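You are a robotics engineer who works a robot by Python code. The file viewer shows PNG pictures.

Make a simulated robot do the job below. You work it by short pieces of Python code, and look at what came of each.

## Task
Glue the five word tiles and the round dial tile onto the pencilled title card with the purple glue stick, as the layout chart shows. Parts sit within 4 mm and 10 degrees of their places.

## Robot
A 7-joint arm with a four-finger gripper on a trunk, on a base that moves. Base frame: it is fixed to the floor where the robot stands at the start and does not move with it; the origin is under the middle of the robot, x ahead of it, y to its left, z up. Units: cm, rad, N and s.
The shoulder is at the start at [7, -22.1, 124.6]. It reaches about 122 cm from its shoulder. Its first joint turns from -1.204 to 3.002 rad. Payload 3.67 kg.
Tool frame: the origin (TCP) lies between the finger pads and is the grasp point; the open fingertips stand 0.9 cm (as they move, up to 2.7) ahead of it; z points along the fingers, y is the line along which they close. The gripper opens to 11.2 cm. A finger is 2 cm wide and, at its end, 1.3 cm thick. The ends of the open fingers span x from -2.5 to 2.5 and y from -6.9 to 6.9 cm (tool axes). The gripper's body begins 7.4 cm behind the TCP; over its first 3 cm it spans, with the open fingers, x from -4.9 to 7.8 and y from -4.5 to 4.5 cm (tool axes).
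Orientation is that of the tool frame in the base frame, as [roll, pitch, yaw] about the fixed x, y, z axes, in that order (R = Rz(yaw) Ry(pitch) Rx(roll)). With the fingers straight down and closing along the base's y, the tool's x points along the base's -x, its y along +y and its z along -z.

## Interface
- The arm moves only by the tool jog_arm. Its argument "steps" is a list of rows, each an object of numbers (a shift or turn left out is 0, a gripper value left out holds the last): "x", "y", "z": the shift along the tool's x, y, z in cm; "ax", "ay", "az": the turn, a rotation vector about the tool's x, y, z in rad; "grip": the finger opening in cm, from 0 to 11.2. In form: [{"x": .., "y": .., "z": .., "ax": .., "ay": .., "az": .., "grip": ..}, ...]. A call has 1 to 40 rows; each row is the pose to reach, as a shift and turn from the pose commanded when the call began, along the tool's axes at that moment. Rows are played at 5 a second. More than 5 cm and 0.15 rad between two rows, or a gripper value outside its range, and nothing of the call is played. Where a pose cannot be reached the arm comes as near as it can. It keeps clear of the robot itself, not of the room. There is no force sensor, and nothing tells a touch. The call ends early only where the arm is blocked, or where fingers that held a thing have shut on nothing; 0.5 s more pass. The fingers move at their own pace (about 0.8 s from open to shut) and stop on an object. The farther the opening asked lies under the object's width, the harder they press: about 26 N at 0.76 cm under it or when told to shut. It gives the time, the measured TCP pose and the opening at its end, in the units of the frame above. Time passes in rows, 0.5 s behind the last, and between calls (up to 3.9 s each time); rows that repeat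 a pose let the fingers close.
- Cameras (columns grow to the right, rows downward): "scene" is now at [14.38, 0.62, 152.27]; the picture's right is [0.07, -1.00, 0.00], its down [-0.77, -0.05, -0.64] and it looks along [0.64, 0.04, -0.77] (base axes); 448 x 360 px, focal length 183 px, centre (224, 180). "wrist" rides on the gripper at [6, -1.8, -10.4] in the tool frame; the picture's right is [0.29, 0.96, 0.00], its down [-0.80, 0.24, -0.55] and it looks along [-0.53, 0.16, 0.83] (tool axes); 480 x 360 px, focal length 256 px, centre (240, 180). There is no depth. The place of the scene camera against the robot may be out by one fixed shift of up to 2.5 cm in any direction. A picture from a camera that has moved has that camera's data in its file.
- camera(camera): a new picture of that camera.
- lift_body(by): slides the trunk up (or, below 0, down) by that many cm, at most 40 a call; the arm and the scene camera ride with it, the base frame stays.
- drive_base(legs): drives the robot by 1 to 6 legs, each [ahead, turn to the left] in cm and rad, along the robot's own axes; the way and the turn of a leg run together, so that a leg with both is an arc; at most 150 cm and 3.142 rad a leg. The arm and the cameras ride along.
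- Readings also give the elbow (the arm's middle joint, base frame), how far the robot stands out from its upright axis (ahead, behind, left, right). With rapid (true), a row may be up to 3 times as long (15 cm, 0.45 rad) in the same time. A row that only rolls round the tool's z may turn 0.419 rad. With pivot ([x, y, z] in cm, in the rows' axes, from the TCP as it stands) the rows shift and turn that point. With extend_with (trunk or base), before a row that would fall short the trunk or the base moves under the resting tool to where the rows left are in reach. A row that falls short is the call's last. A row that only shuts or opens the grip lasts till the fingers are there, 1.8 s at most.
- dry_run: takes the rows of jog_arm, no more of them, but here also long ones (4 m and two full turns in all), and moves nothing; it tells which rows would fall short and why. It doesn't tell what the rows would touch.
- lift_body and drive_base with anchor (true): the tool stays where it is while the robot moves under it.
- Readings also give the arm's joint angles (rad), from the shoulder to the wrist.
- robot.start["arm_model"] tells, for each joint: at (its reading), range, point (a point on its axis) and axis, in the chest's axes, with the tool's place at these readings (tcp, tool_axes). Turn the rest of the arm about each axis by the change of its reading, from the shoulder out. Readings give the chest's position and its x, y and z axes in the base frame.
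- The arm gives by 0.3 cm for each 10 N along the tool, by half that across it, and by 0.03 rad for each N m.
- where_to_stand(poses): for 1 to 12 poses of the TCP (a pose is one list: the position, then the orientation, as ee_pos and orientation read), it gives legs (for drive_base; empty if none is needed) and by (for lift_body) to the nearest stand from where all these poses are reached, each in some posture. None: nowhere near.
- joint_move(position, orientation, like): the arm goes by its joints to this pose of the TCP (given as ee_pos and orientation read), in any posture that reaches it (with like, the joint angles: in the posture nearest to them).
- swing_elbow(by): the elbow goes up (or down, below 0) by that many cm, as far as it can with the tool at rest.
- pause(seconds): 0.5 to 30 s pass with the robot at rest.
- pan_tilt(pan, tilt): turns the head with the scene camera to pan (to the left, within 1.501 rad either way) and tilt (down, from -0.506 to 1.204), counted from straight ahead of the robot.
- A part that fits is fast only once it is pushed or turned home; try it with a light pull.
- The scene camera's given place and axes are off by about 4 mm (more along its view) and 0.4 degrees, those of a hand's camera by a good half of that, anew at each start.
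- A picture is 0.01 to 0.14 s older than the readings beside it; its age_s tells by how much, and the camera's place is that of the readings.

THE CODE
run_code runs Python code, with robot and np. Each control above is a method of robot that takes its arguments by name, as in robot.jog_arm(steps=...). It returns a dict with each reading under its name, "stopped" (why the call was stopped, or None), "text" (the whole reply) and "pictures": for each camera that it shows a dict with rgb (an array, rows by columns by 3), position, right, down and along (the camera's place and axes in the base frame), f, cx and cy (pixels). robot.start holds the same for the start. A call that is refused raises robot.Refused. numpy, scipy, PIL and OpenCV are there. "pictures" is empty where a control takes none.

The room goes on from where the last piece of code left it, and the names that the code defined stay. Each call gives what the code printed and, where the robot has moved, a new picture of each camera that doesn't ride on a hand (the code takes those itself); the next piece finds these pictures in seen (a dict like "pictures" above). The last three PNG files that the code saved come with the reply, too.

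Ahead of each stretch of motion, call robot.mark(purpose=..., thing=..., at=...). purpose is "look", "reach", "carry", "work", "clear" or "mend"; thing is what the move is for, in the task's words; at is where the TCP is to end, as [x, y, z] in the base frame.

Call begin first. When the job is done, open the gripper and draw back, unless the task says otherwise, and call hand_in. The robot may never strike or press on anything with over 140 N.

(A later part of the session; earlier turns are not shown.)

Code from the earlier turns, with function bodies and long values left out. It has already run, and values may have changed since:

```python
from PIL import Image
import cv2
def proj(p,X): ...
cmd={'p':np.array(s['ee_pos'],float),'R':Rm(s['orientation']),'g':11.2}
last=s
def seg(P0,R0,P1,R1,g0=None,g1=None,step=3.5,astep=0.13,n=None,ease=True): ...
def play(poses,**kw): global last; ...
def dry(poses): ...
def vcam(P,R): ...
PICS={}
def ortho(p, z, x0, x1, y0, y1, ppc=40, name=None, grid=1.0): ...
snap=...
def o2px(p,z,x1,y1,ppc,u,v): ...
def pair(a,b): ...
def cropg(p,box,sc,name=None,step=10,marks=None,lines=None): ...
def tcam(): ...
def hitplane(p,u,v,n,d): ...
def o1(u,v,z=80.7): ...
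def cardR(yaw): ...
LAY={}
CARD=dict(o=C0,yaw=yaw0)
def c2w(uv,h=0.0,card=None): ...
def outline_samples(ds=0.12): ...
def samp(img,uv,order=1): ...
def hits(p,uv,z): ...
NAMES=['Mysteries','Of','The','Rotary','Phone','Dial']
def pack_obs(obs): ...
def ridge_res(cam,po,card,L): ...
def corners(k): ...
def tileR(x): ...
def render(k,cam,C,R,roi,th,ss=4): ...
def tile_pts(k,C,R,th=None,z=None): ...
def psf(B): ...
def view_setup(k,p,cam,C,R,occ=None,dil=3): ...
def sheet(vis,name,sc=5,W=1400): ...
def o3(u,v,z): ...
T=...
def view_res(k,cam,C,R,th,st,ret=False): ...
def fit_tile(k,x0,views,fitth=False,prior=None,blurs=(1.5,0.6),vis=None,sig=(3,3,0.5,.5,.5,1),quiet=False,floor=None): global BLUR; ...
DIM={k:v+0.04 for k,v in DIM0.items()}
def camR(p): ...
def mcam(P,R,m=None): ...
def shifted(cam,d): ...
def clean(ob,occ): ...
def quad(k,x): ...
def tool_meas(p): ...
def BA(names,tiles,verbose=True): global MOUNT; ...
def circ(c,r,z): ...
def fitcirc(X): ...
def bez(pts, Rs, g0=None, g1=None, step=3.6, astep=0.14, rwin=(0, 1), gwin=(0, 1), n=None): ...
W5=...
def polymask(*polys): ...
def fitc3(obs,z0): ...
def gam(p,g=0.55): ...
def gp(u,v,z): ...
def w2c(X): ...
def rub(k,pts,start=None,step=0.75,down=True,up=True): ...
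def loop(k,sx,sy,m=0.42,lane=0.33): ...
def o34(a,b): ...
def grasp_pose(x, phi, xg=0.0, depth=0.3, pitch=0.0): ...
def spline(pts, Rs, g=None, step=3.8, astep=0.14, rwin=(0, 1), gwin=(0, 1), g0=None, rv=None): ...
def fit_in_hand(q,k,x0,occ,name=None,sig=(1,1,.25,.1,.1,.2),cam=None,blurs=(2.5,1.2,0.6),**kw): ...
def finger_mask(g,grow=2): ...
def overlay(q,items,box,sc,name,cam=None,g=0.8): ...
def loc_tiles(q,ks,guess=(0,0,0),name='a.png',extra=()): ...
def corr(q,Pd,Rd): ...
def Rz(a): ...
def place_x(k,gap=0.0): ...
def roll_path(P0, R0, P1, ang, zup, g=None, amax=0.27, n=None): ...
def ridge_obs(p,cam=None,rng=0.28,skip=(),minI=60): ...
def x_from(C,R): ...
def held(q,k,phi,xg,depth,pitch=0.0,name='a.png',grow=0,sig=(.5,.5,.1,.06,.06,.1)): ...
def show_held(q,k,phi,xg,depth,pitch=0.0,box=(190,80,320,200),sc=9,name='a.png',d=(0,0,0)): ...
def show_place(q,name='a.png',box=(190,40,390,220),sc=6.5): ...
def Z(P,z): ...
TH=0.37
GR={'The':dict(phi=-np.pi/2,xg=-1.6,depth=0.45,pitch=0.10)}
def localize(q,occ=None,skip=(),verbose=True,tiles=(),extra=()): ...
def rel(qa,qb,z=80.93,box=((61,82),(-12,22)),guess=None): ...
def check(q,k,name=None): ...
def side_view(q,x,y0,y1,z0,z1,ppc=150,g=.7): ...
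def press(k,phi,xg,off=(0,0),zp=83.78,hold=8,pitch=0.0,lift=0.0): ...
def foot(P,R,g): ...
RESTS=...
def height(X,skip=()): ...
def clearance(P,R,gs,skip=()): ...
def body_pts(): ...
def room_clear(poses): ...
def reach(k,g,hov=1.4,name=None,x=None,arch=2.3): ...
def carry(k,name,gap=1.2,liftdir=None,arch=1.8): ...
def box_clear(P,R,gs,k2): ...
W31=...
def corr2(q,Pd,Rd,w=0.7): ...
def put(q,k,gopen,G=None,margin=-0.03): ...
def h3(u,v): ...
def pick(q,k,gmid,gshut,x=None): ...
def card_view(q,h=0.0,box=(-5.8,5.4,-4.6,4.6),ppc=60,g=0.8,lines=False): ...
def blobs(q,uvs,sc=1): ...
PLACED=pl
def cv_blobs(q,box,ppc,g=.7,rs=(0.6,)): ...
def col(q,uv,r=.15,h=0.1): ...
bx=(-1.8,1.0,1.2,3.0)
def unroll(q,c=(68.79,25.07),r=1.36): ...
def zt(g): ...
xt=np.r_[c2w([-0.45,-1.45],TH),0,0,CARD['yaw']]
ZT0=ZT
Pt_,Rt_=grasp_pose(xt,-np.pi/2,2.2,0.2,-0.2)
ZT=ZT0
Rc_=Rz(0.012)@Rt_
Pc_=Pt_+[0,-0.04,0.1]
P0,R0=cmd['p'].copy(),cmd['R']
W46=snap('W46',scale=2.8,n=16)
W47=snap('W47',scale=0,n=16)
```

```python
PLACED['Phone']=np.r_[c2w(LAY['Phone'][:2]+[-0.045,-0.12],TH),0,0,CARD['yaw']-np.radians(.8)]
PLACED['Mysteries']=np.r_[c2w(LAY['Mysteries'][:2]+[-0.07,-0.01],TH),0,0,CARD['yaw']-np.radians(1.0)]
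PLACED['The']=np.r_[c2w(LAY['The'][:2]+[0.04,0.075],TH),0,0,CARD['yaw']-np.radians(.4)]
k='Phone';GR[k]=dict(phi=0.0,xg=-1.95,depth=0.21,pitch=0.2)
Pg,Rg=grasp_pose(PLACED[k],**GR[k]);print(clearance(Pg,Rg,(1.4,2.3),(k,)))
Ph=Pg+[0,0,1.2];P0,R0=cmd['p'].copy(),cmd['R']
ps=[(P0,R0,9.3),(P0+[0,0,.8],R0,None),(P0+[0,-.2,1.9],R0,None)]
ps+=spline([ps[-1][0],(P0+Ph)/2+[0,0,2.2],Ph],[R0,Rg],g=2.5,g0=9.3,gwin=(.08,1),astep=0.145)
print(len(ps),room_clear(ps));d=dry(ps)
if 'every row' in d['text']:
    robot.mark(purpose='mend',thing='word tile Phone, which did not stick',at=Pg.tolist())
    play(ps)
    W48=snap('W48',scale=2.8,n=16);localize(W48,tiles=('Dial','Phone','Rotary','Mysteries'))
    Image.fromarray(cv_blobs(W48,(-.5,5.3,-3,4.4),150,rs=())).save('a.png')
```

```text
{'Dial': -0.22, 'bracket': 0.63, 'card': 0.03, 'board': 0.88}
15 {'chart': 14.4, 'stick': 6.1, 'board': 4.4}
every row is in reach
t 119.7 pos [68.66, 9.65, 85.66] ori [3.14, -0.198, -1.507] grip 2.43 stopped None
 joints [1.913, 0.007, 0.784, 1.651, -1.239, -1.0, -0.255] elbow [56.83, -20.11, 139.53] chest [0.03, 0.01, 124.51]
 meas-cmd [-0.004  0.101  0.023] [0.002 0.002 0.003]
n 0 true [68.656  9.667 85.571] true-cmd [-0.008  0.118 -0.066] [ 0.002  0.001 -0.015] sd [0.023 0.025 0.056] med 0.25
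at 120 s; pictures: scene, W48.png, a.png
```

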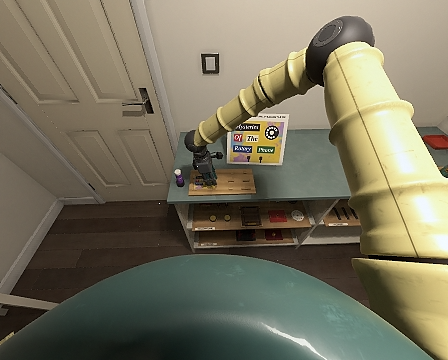

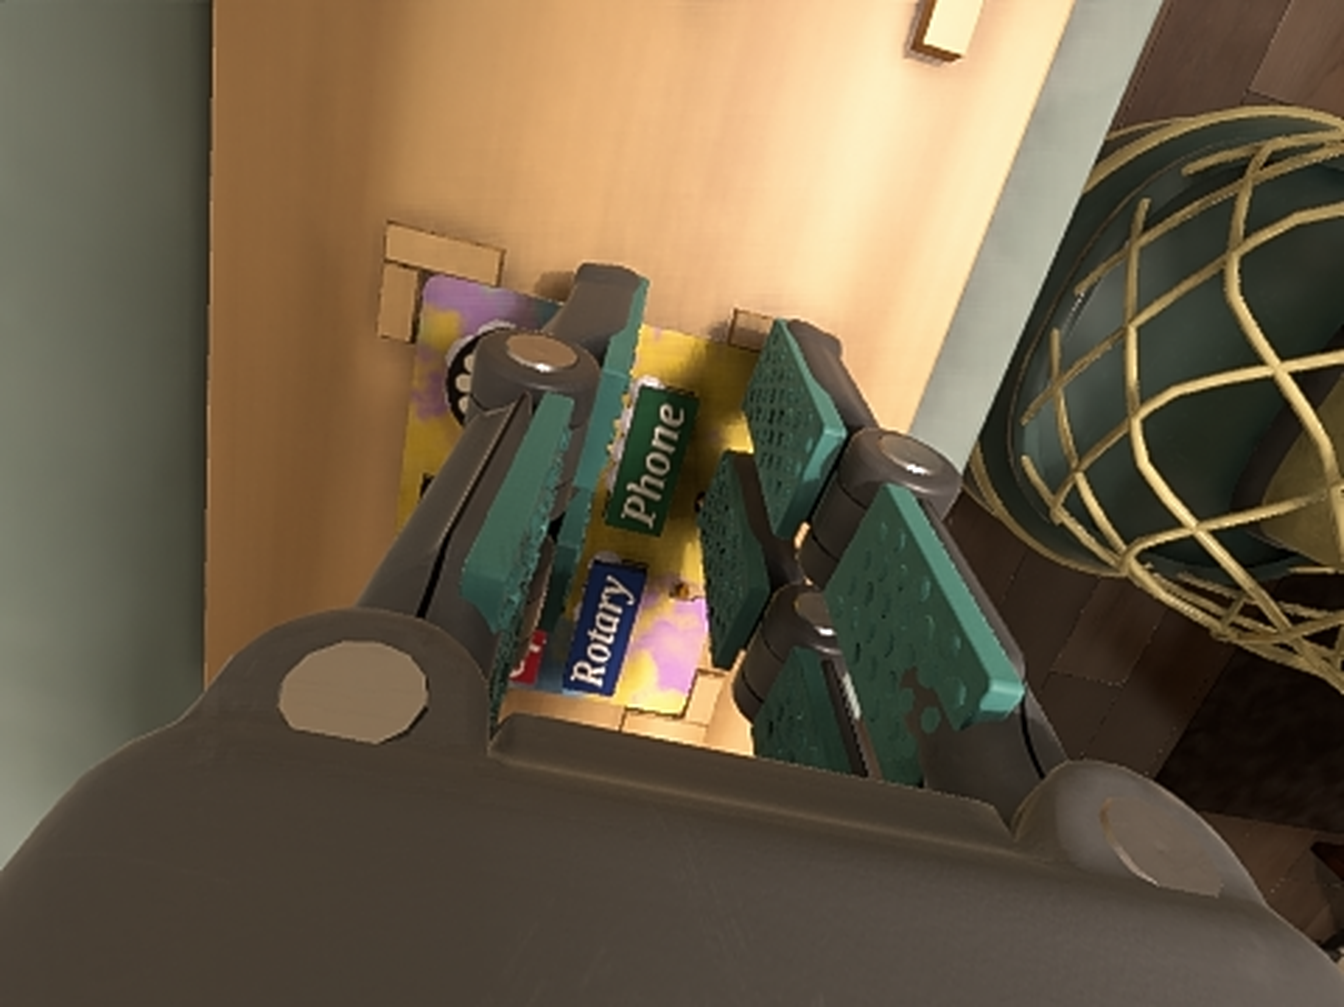

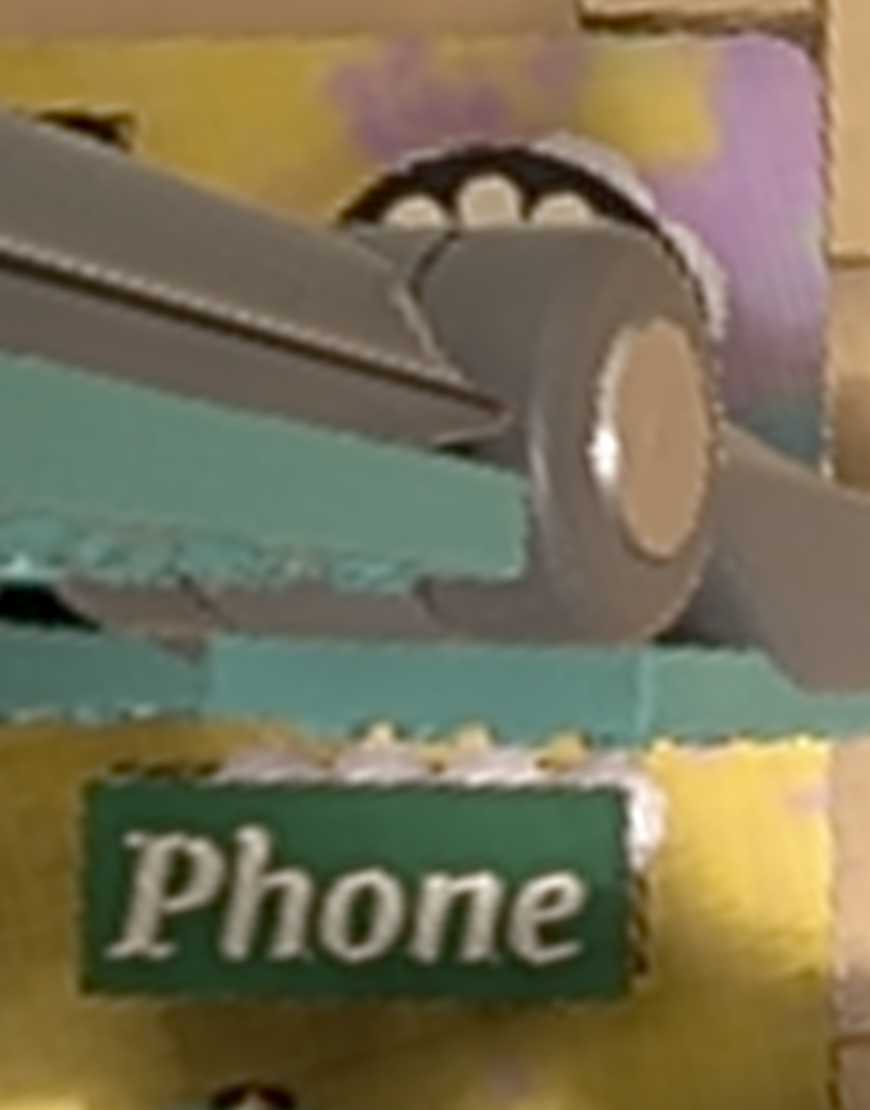

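```python
k='Phone';GR[k]=dict(phi=0.0,xg=-1.8,depth=0.18,pitch=0.24)
xg_=PLACED[k].copy();xg_[:3]+=cardR(CARD['yaw'])@[0,-0.08,0]
print(clearance(*grasp_pose(xg_,**GR[k]),(1.4,2.05),(k,)))
robot.mark(purpose='mend',thing='word tile Phone: lift it off the dried glue',at=grasp_pose(xg_,**GR[k])[0].tolist())
pick(W48,k,2.05,1.0,x=xg_)
W49=snap('W49',scale=0);show_held(W49,k,**GR[k],box=(180,110,310,230),name='a.png')
def aside_x(u,v): return np.r_[c2w([u,v],TH-0.085),0,0,CARD['yaw']]
def hop(P1,R1,up=1.6,g=None,step=3.0,gwin=(.1,1),end=0.6):
    P0,R0=cmd['p'].copy(),cmd['R'];mid=(P0+P1)/2;mid[2]=max(P0[2],P1[2])+up
    ps=[(P0+[0,0,.7],R0,None)]
    return ps+spline([ps[0][0],P0+(P1-P0)*[.05,.05,0]+[0,0,1.4],mid,P1+(P0-P1)*[.03,.03,0]+[0,0,end],P1],[R0,R1],g=g,gwin=gwin,step=step,astep=.145,rwin=(.03,.97))
if last['grip_width']>1.2:
    xa=aside_x(9.9,-3.0);Pa,Ra=grasp_pose(xa,**GR[k]);print(clearance(Pa,Ra,(1.4,2.3),(k,)));Pa=Pa+[0,0,.08]
    robot.mark(purpose='mend',thing='word tile Phone: lay it beside the card',at=Pa.tolist())
    play(hop(Pa+[0,0,.25],Ra,up=1.7)+[(Pa,Ra,None),(Pa,Ra,2.3)])
    W50=snap('W50',scale=2.8)
```

```text
{'Dial': -0.14, 'bracket': 0.8, 'card': -0.0, 'board': 1.04}
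t 121.2 pos [68.49, 9.64, 84.61] ori [3.138, -0.245, -1.497] grip 1.39 stopped None
 joints [1.904, -0.026, 0.764, 1.63, -1.237, -1.025, -0.255] elbow [56.97, -18.31, 139.11] chest [-0.02, -0.07, 124.52]
 meas-cmd [-0.085 -0.063  0.062] [-0.003  0.005 -0.003]
{'board': -0.0}
t 122.9 pos [67.81, 1.82, 84.63] ori [3.139, -0.238, -1.497] grip 2.26 stopped None
 joints [1.943, 0.087, 0.707, 1.754, -1.306, -0.967, -0.248] elbow [56.65, -24.44, 140.83] chest [-0.01, -0.06, 124.57]
 meas-cmd [0.058 0.017 0.153] [ 0.002  0.003 -0.002]
at 123 s; pictures: scene, a.png, W50.png
```

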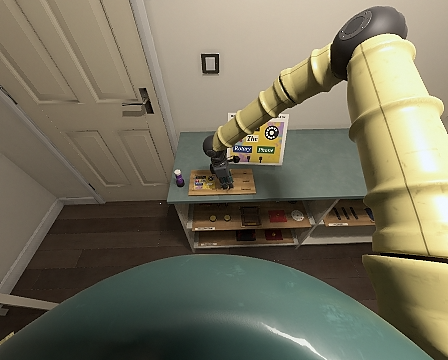

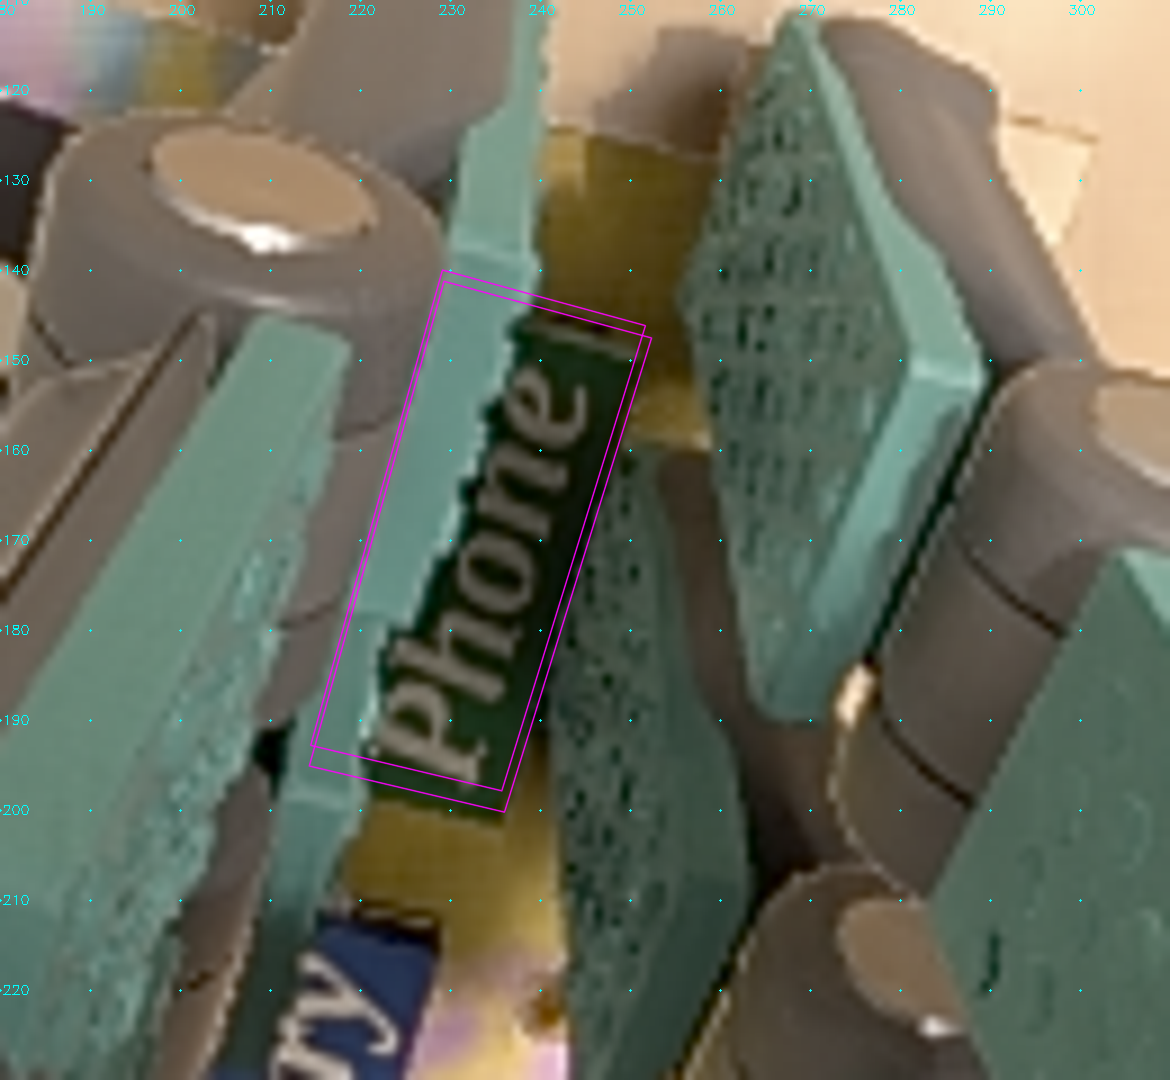

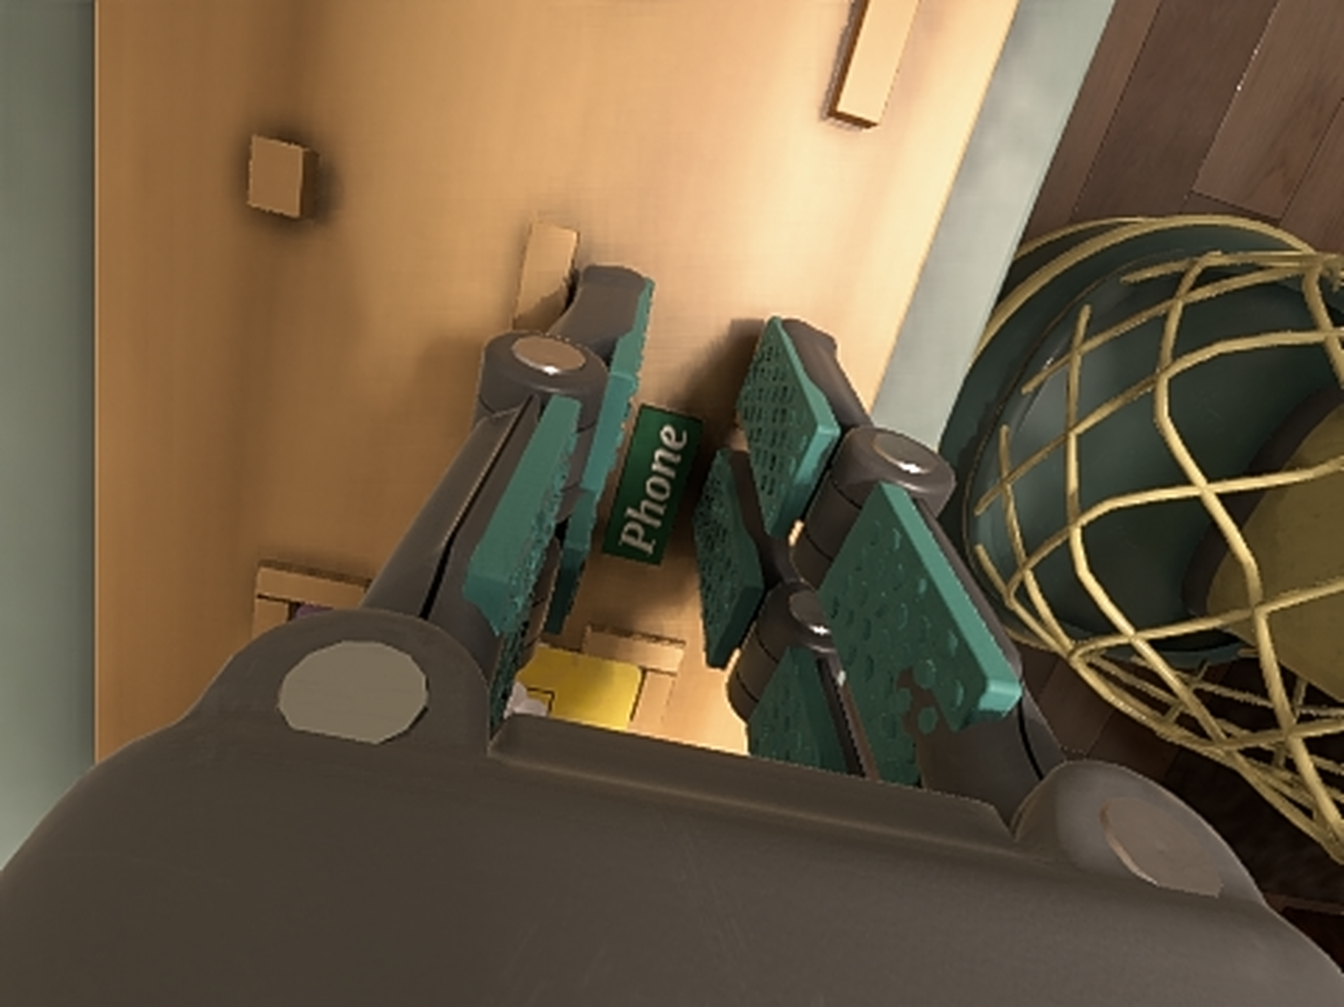

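```python
import inspect
PLACED.pop('Phone',None); T['Phone']=np.r_[aside_x(9.8,-3.0),TH]
q=snap('r0',scale=2.8,n=8); s=snap('r0s',cam='scene',scale=2.8,n=8)
print(list(PICS))
```

```text
['W1', 'S1', 'W2', 'S2', 'W3', 'S3', 'W4', 'S4', 'W5', 'S5', 'W6', 'S6', 'W7', 'S7', 'W8', 'S8', 'W9', 'S9', 'W10', 'S10', 'W11', 'S11', 'W12', 'S12', 'W13', 'W14', 'S14', 'W15', 'W16', 'W17', 'W18', 'W19', 'W20', 'W21', 'W22', 'W23', 'W24', 'W25', 'W26', 'W27', 'W28', 'W29', 'W30', 'W31', 'W32', 'W33', 'W34', 'W35', 'W36', 'W37', 'W38', 'W39', 'W40', 'W41', 'W42', 'W43', 'W44', 'W45', 'W46', 'W47', 'W48', 'W49', 'W50', 'r0', 'r0s']
at 123 s; pictures: r0.png, r0s.png
```

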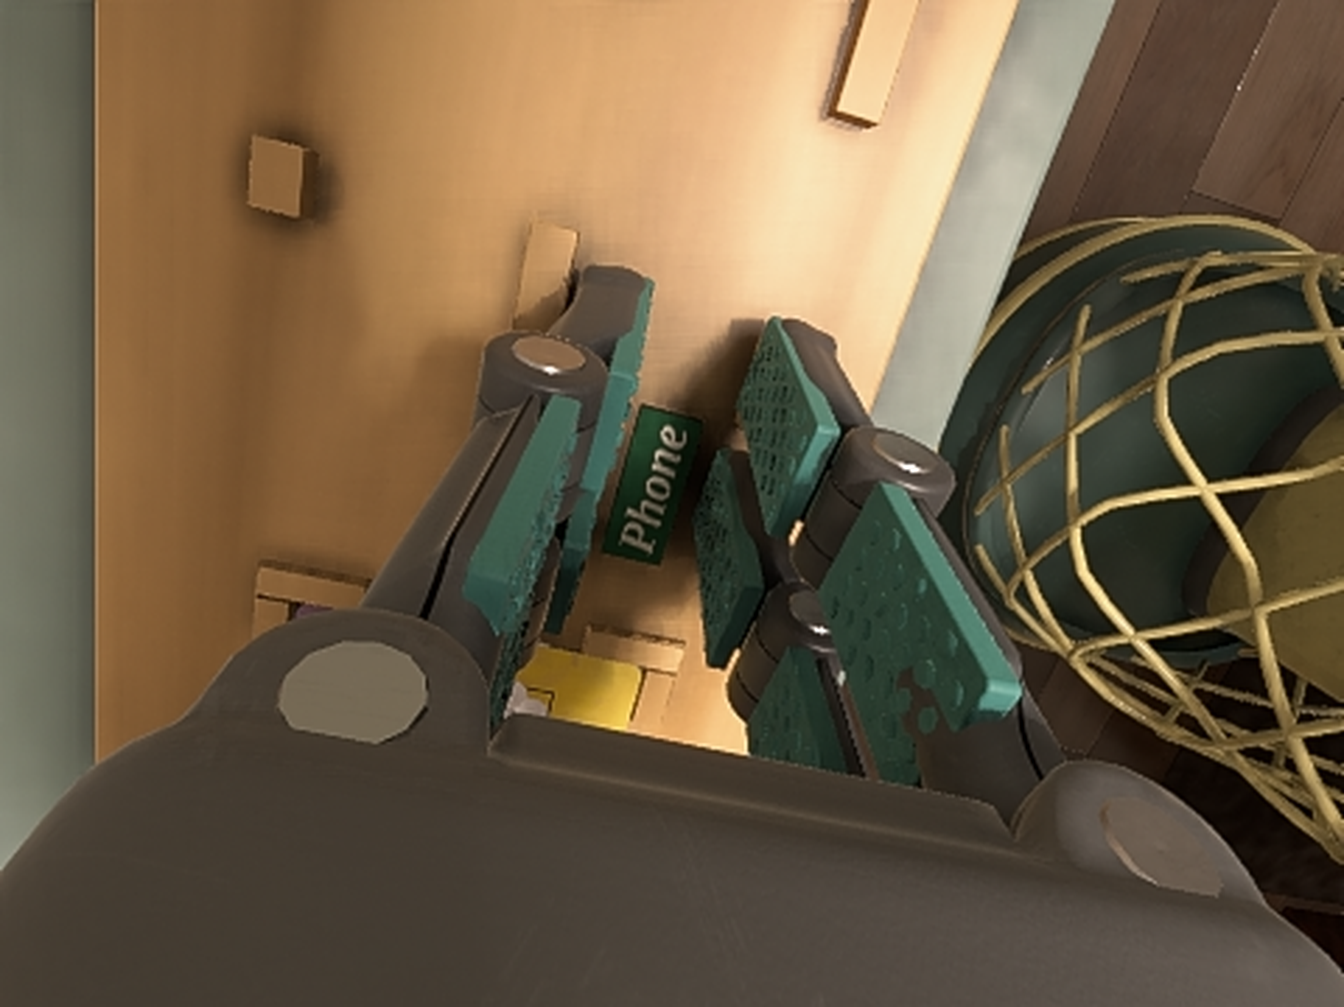

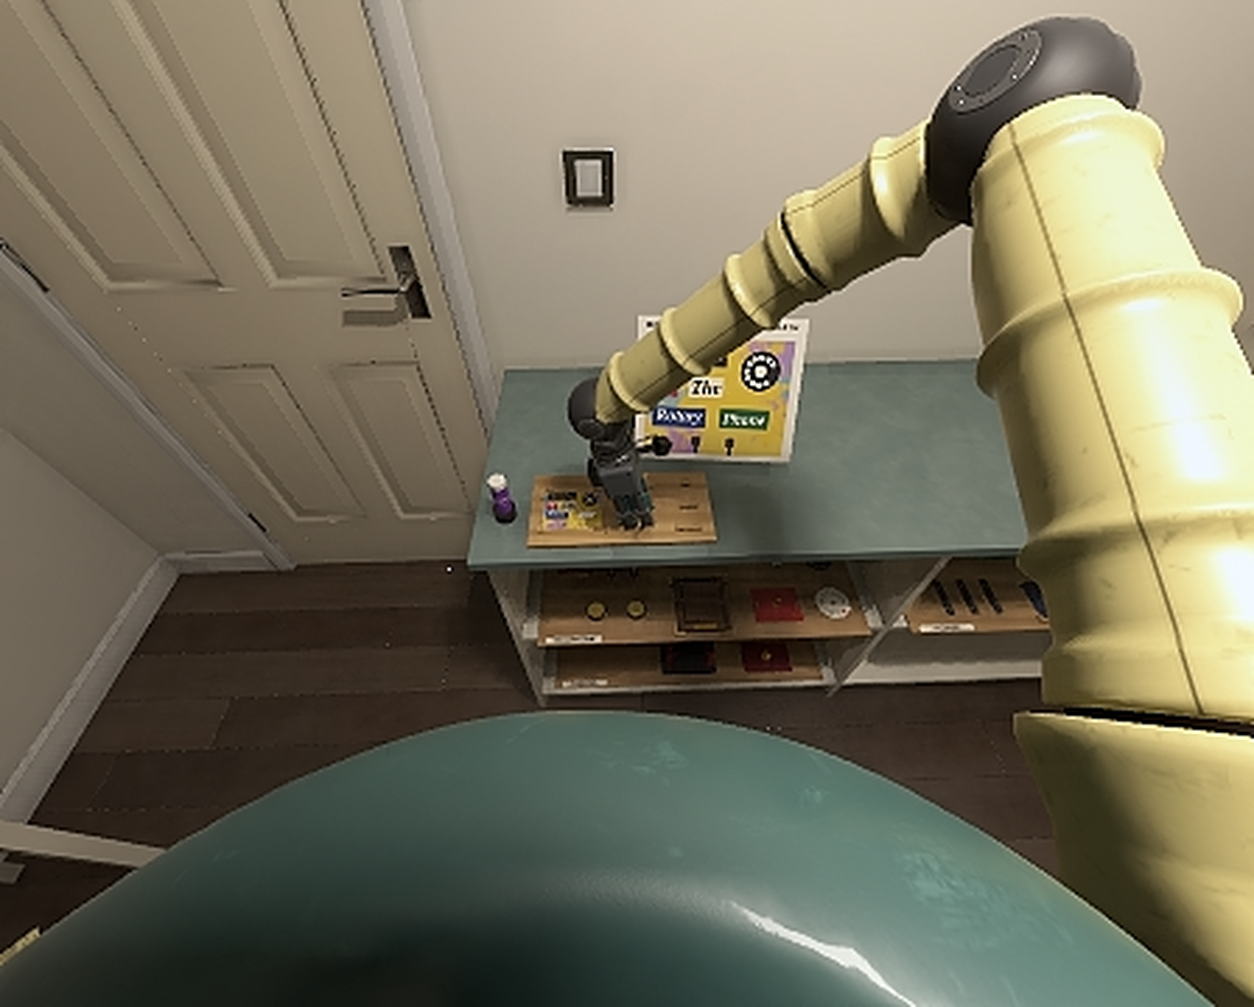

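```python
for n in ['W44','W45','W46','W47','W48','W49','W50']:
    p=PICS[n];print(n,p['cmdp'],p['g'],'cam' in p)
ims=[np.array(Image.fromarray(gam(PICS[n],.75)['rgb']).resize((720,540),Image.LANCZOS)) for n in ['W45','W47','W48','W49']]
Image.fromarray(np.vstack([np.hstack(ims[:2]),np.hstack(ims[2:])])).save('a.png')
ims=[np.array(Image.fromarray(gam(PICS[n],.75)['rgb']).resize((720,540),Image.LANCZOS)) for n in ['W43','W44','W46','W50']]
Image.fromarray(np.vstack([np.hstack(ims[:2]),np.hstack(ims[2:])])).save('b.png')
q=PICS['r0'];q['tool']=tool_meas(q);q['cam']=mcam(*q['tool'])
x=fit_in_hand(q,'Phone',T['Phone'],finger_mask(q['g'],0),'c.png',sig=(.5,.5,.05,.02,.02,.1),cam=q['cam'])
print(w2c(x[:3]))
```

```text
W44 [67.136 10.709 83.74 ] 0.01 False
W45 [69.598 15.739 85.3  ] 0.01 True
W46 [70.159 13.37  83.862] 9.41 True
W47 [70.159 13.37  83.862] 8.44 True
W48 [68.664  9.549 85.637] 2.43 True
W49 [68.575  9.703 84.548] 1.39 False
W50 [67.752  1.803 84.477] 2.26 False
Phone C [67.629  3.073 81.238] tilt [-0.1 -0.5] yaw 4.3 th 0.367 rms 14.05 sd [0.009 0.014 0.044] [0.7 1.  0.3] bottom z [80.87 80.88 80.87 80.86]
[ 9.67  -3.028  0.249]
at 123 s; pictures: a.png, b.png, c.png
```

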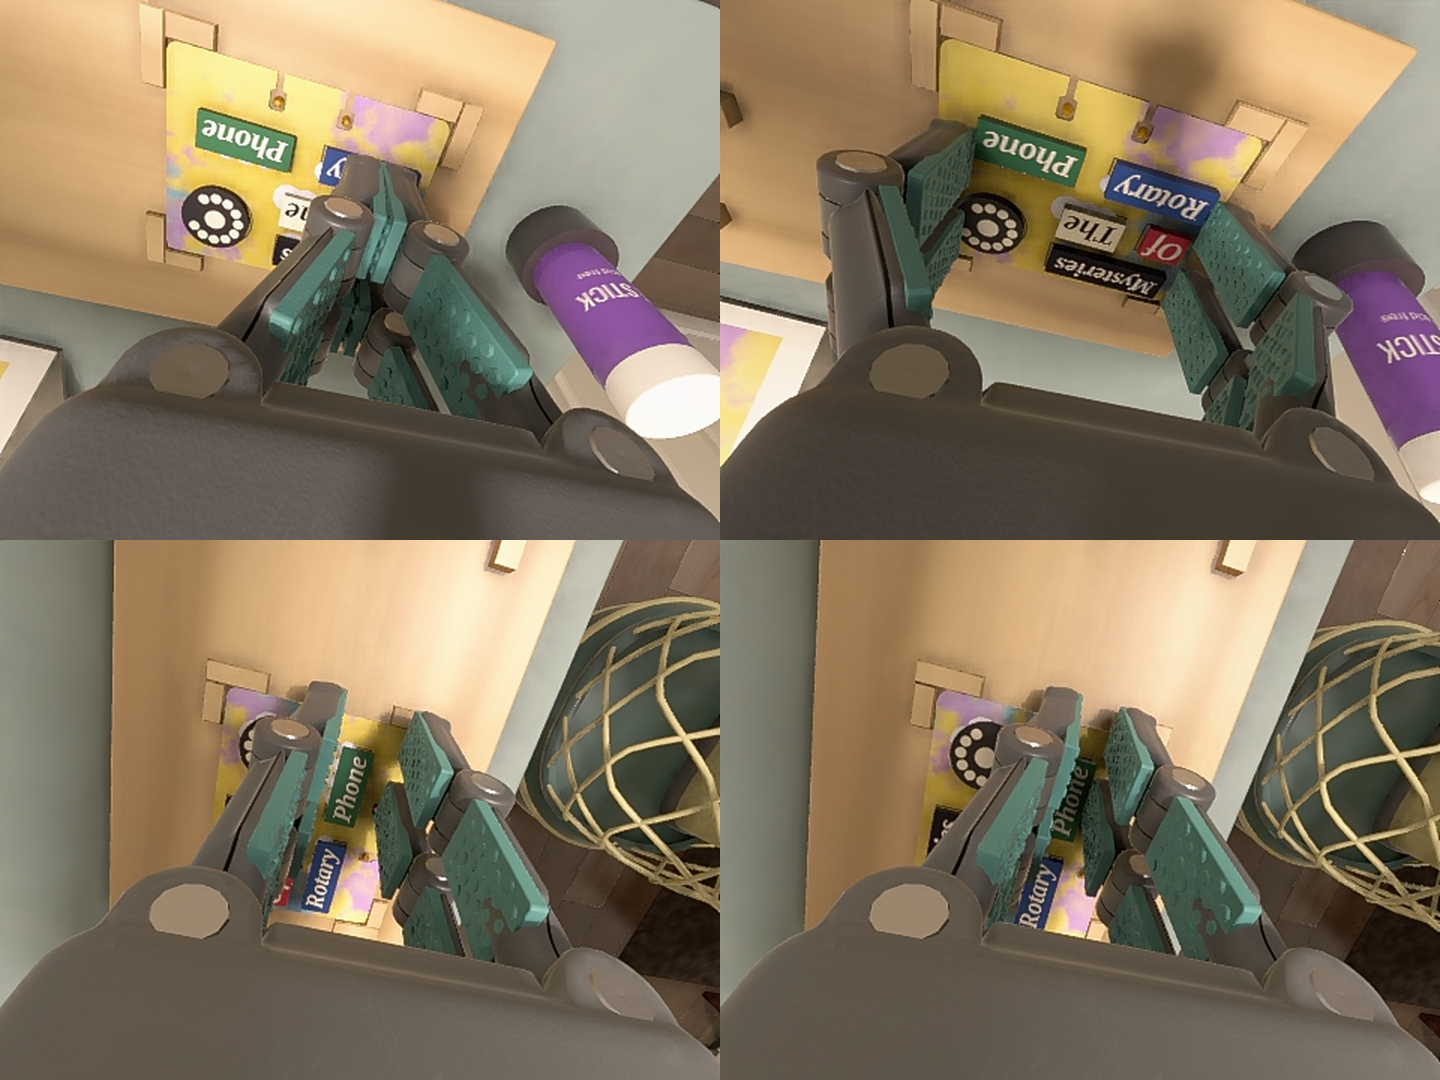

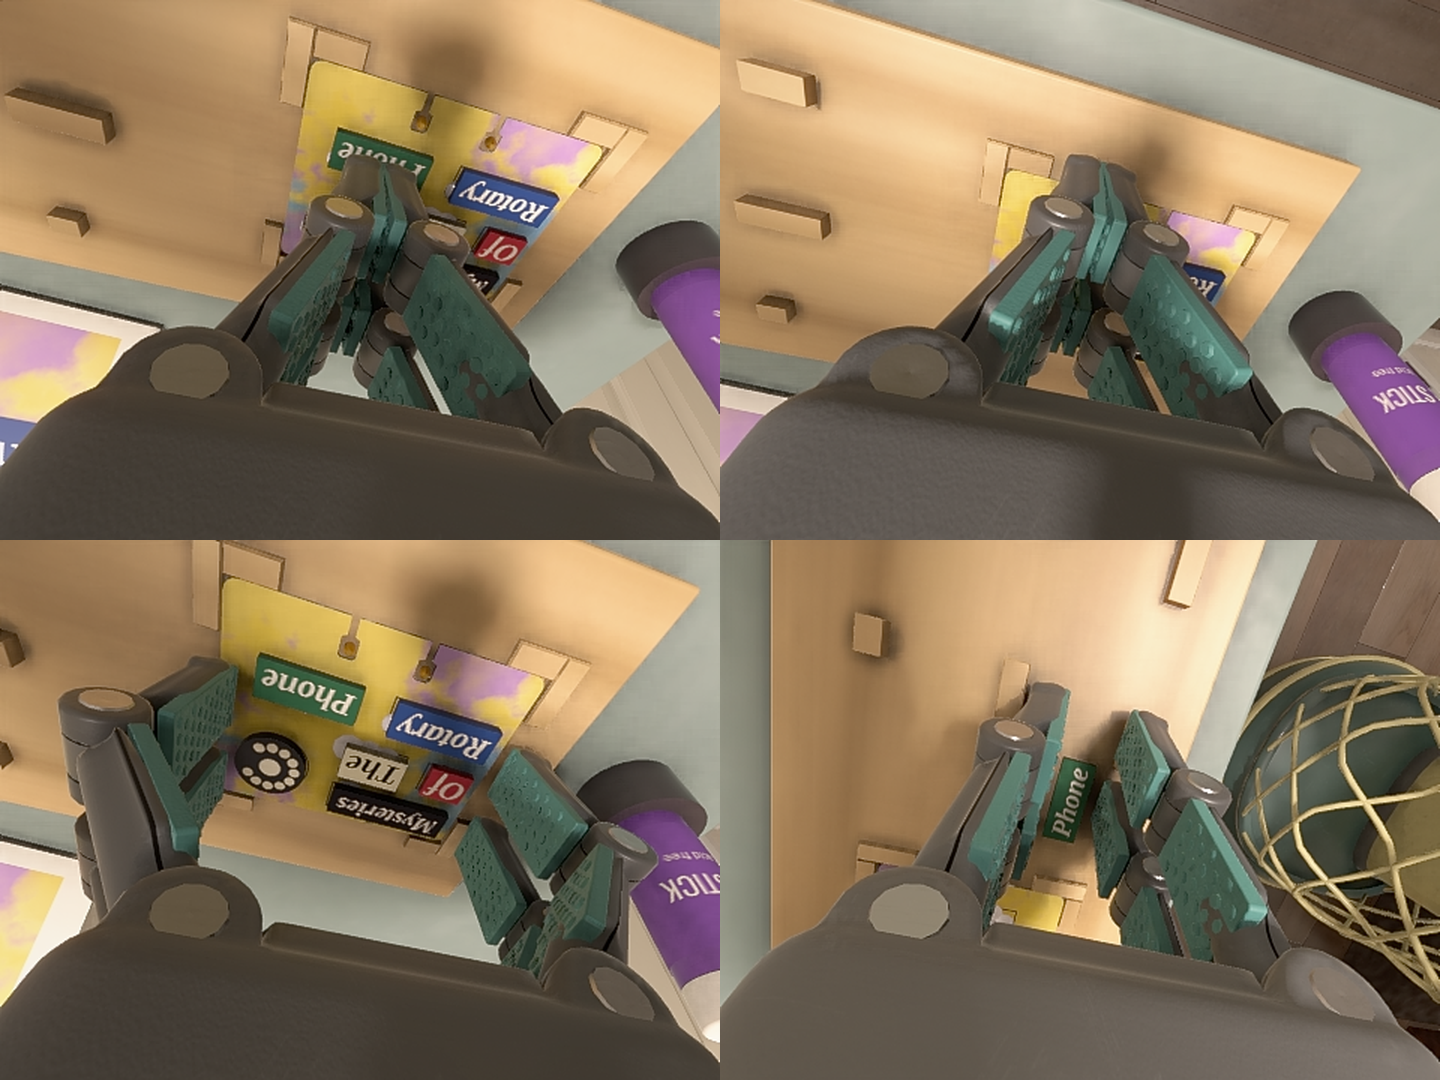

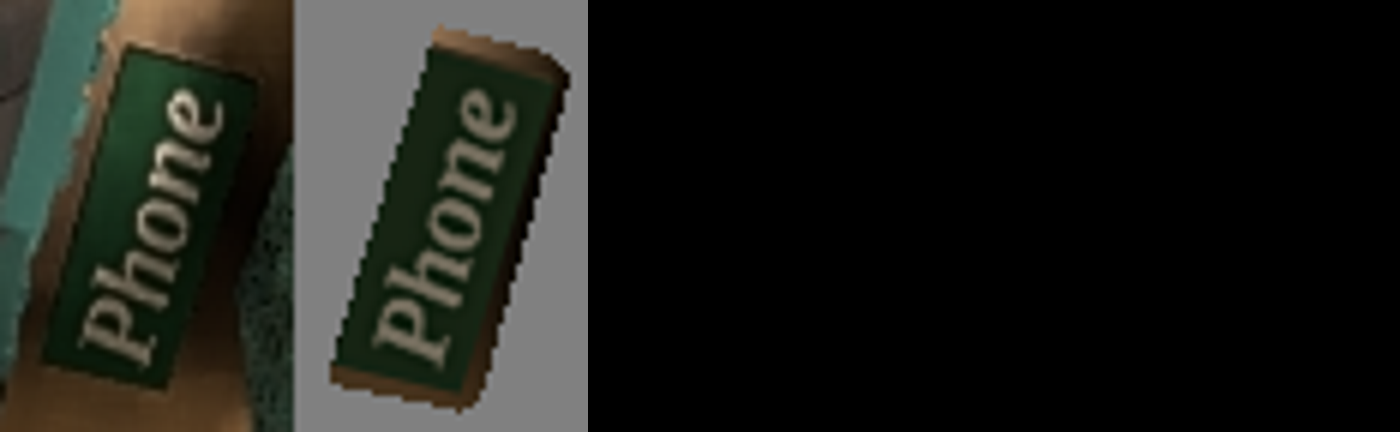

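```python
T['Phone']=np.r_[aside_x(9.72,-3.02),TH]
for pit,dep,xg in ((-.2,.24,2.0),(-.15,.27,2.05),(-.25,.22,2.0),(-.12,.29,2.1)):
    P,R=grasp_pose(PLACED['Rotary'],-np.pi/2,xg,dep,pit);print(pit,P,clearance(P,R,(4.7,3.8),('Rotary',)),room_clear([(P,R)]))
    P,R=grasp_pose(aside_x(9.9,2.2),-np.pi/2,xg,dep,pit);print('  aside',P,clearance(P,R,(4.7,3.8),('Rotary',)),room_clear([(P,R)]))
print(RESTS,DIM)
for pit,dep,xg in ((-.2,.24,2.0),(-.15,.27,2.05)):
    P,R=grasp_pose(T['Phone'],-np.pi/2,xg,dep,pit);print('phone',pit,P,clearance(P,R,(4.5,3.5),('Phone',)))
```

```text
-0.2 [69.671 15.739 84.417] {'bracket': 0.77, 'Of': 0.03, 'The': 0.07, 'board': 0.09, 'card': 0.01, 'Mysteries': 0.48} {'chart': 16.3, 'stick': 4.0, 'board': 4.9}
  aside [74.227  3.336 84.332] {'rest': 0.01, 'board': 0.01} {'chart': 9.9, 'stick': 16.0, 'board': 4.8}
-0.15 [69.883 15.754 84.322] {'bracket': 0.55, 'Of': -0.06, 'The': -0.03, 'board': 0.1, 'card': 0.02, 'Mysteries': 0.28} {'chart': 15.9, 'stick': 4.1, 'board': 5.0}
  aside [74.439  3.352 84.237] {'rest': -0.14, 'board': 0.02} {'chart': 9.5, 'stick': 16.0, 'board': 4.9}
-0.25 [69.505 15.727 84.501] {'bracket': 0.98, 'Of': 0.12, 'The': 0.16, 'board': 0.09, 'card': 0.0, 'Mysteries': 0.68} {'chart': 16.5, 'stick': 3.8, 'board': 4.8}
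  aside [74.061  3.323 84.416] {'rest': 0.16, 'board': 0.0} {'chart': 10.3, 'stick': 16.0, 'board': 4.8}
-0.12 [70.028 15.764 84.259] {'bracket': 0.39, 'Of': -0.12, 'The': -0.09, 'board': 0.1, 'card': 0.02, 'Mysteries': 0.13} {'chart': 15.7, 'stick': 4.1, 'board': 5.0}
  aside [74.585  3.363 84.174] {'rest': -0.24, 'board': 0.02} {'chart': 9.3, 'stick': 16.1, 'board': 4.9}
[(array([14.554,  4.841]), 1.3, 0.96), (array([14.509, -0.17 ]), 3.05, 0.96), (array([22.181, -0.037]), 3.3, 0.96), (array([21.232,  5.103]), 1.6, 1.6), (array([22.469, -5.168]), 4.55, 0.96)] {'Mysteries': array([5.056, 1.43 ]), 'Of': array([1.738, 1.43 ]), 'The': array([2.402, 1.43 ]), 'Rotary': array([3.859, 1.43 ]), 'Phone': array([3.571, 1.43 ]), 'Dial': array([2.75, 2.75])}
phone -0.2 [69.009  3.126 84.332] {'rest': 0.05, 'board': 0.01}
phone -0.15 [69.221  3.142 84.237] {'rest': -0.11, 'board': 0.02}
at 123 s; pictures: none, as the robot has not moved
```

```python
def reach(k,g,hov=1.4,name=None,x=None,arch=2.3,purpose='reach',thing=None,go=True):
    Pg,Rg=grasp_pose(T[k] if x is None else x,**GR[k]);Ph=Pg-Rg[:,2]*hov
    ps=[(cmd['p']+[0,0,.9],cmd['R'],None)];P0=ps[0][0]
    t0=P0+cmd['R'][:,2]*ZT;t1=Ph+Rg[:,2]*ZT;mid=(t0+t1)/2;mid[2]=max(t0[2],t1[2])+arch*.7
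    sp=spline([t0,t0+(t1-t0)*[.03,.03,0]+[0,0,min(1.3,arch*.56)],mid,t1-Rg[:,2]*min(.9,arch*.4)+(t0-t1)*[.03,.03,0],t1],[cmd['R'],Rg],g=g,rwin=(.05,.95),gwin=(.05,1),astep=0.135,step=3.4)
    ps+=[(P-R[:,2]*ZT,R,gg) for P,R,gg in sp]
    print(len(ps),room_clear(ps+[(Pg,Rg)]),[min(clearance(P,R,(0,g/2,g)).values()) for P,R,_ in ps],clearance(Pg,Rg,(g,g-.8),(k,)))
    d=dry(ps+[(Pg,Rg,None)])
    if 'every row' not in d['text'] or not go: return None
    robot.mark(purpose=purpose,thing=thing or 'word tile '+k,at=Pg.tolist())
    play(ps);return snap(name,scale=2.8,n=12)
def carry(k,name,gap=1.2,arch=1.8,x=None,purpose='carry',thing=None,go=True):
    x=(place_x(k) if x is None else np.array(x[:6],float))+[0,0,gap,0,0,0]
    Pp,Rp=grasp_pose(x,**GR[k]);pv=np.array([GR[k]['xg'],0,ZT]);R0=cmd['R']
    t0=cmd['p']+R0@pv;t1=Pp+Rp@pv;ld=np.array([0,0,1.])
    mid=(t0+t1)/2;mid[2]=t1[2]+arch
    ps=[(cmd['p']+ld*.7,R0,None)];t0=t0+ld*.7
    sp=spline([t0,t0+ld*1.0+(t1-t0)*[.03,.03,0],mid,t1+[0,0,.8]+(t0-t1)*[.04,.04,0],t1],[R0,Rp],rwin=(.03,.97),astep=0.14,step=3.2)
    ps+=[(P-R@pv,R,None) for P,R,_ in sp]
    print(len(ps),room_clear(ps),[min(clearance(P,R,(last['grip_width'],),(k,)).values()) for P,R,_ in ps])
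    d=dry(ps)
    if 'every row' not in d['text'] or not go: return None
    robot.mark(purpose=purpose,thing=thing or 'word tile '+k,at=(Pp-[0,0,gap]).tolist())
    play(ps);return snap(name,scale=2.8,n=16)
GR['Rotary']=dict(phi=-np.pi/2,xg=2.0,depth=0.22,pitch=-0.25)
q=reach('Rotary',4.75,1.3,'W51',x=PLACED['Rotary'],purpose='mend',thing='lift the loose word tile Rotary off for fresh glue')
CUR=None
localize(q,tiles=('Rotary','Of','The','Mysteries','Dial'),skip=('Phone',))
show_place(q,'a.png',box=(100,20,360,220),sc=5)
```

```text
15 {'chart': 14.2, 'stick': 3.8, 'board': 4.8} [0.61, 2.04, 2.59, 2.56, 2.66, 2.88, 2.99, 3.01, 2.98, 2.88, 2.85, 2.71, 2.51, 2.08, 0.94] {'bracket': 0.98, 'Of': 0.12, 'The': 0.16, 'board': 0.09, 'card': 0.0, 'Mysteries': 0.68}
every row is in reach
t 126.4 pos [69.1, 15.79, 85.81] ori [-3.137, 0.25, -3.067] grip 4.8 stopped None
 joints [2.091, -0.209, 0.583, 1.738, -1.332, -0.508, 1.592] elbow [52.46, -9.08, 146.8] chest [0.04, -0.02, 124.51]
 meas-cmd [-0.084  0.086  0.049] [-0.004 -0.     0.003]
n 0 true [69.195 15.904 85.717] true-cmd [ 0.012  0.2   -0.044] [-0.003  0.002 -0.006] sd [0.037 0.023 0.044] med 0.3
at 126 s; pictures: scene, W51.png, a.png
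```

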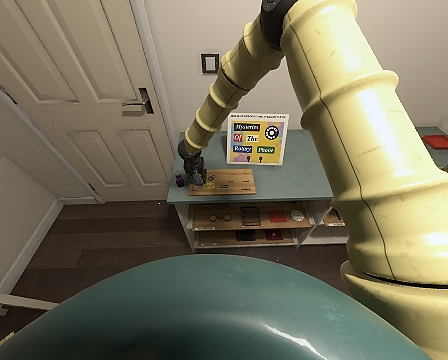

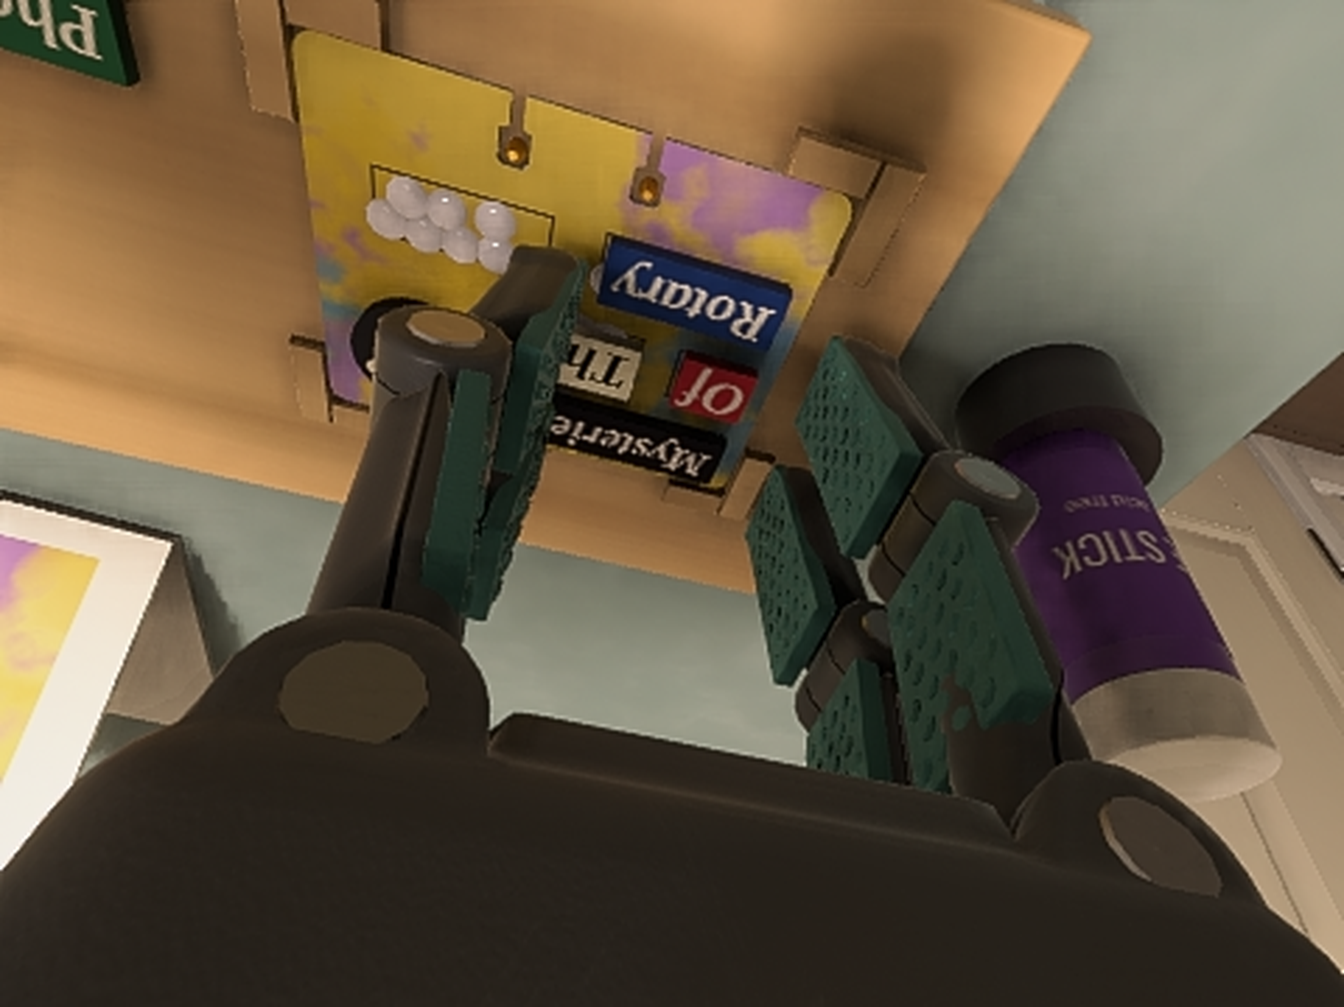

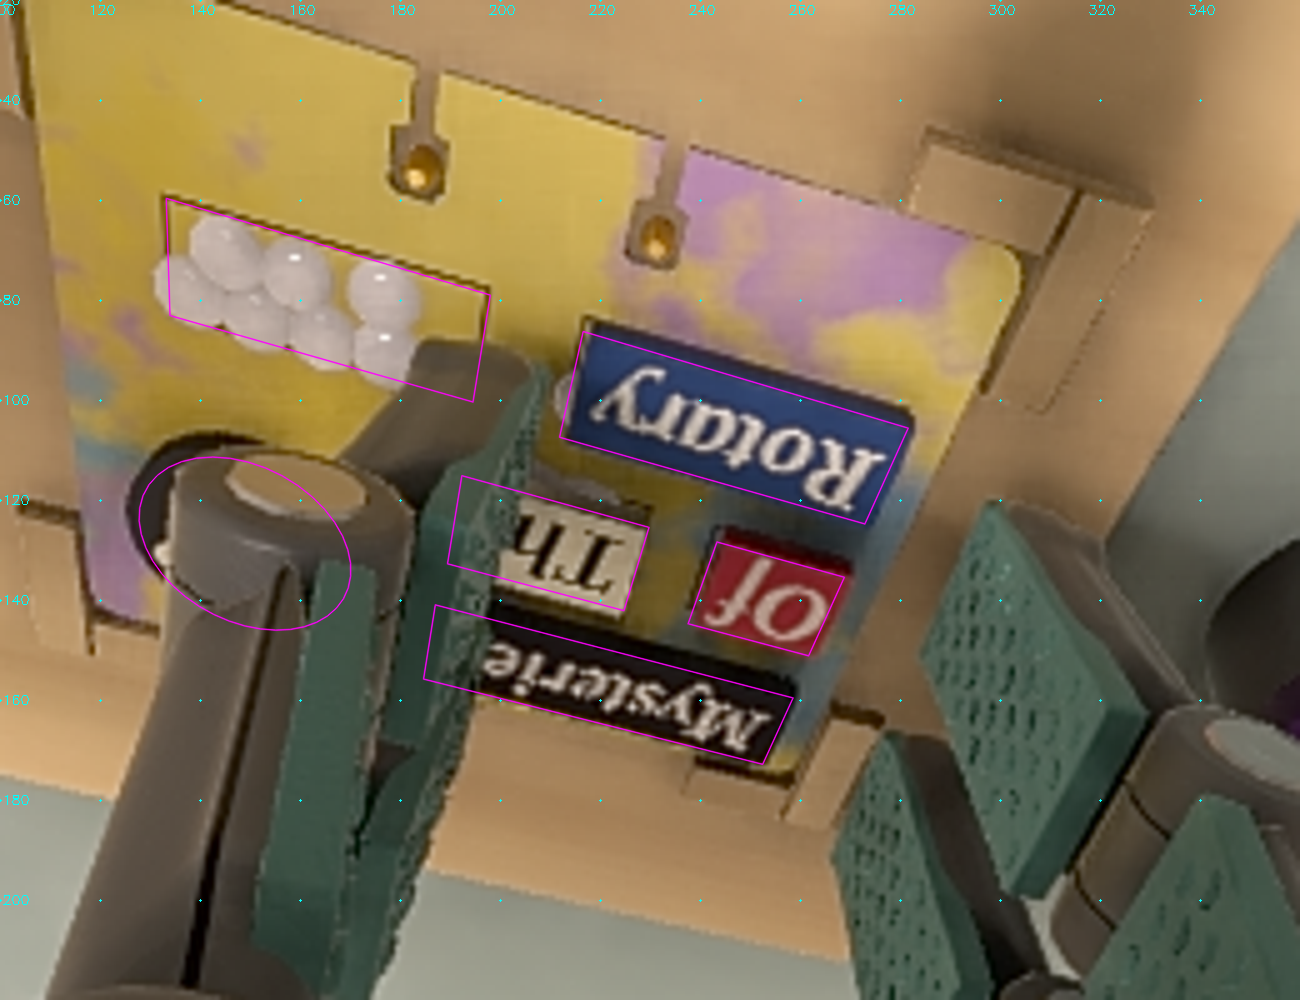

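```python
pick(q,'Rotary',4.6,3.35,x=PLACED['Rotary'])
q=snap('W52',scale=0,n=8);print(last['grip_width'])
show_held(q,'Rotary',**GR['Rotary'],box=(180,70,330,190),sc=8,name='a.png')
```

```text
t 128.2 pos [69.49, 15.63, 84.62] ori [3.136, 0.248, -3.07] grip 3.8 stopped None
 joints [2.073, -0.215, 0.564, 1.728, -1.344, -0.483, 1.599] elbow [52.65, -9.09, 146.22] chest [0.05, -0.03, 124.51]
 meas-cmd [-0.003  0.103  0.075] [ 0.002  0.004 -0.003]
3.8
at 129 s; pictures: scene, a.png
```

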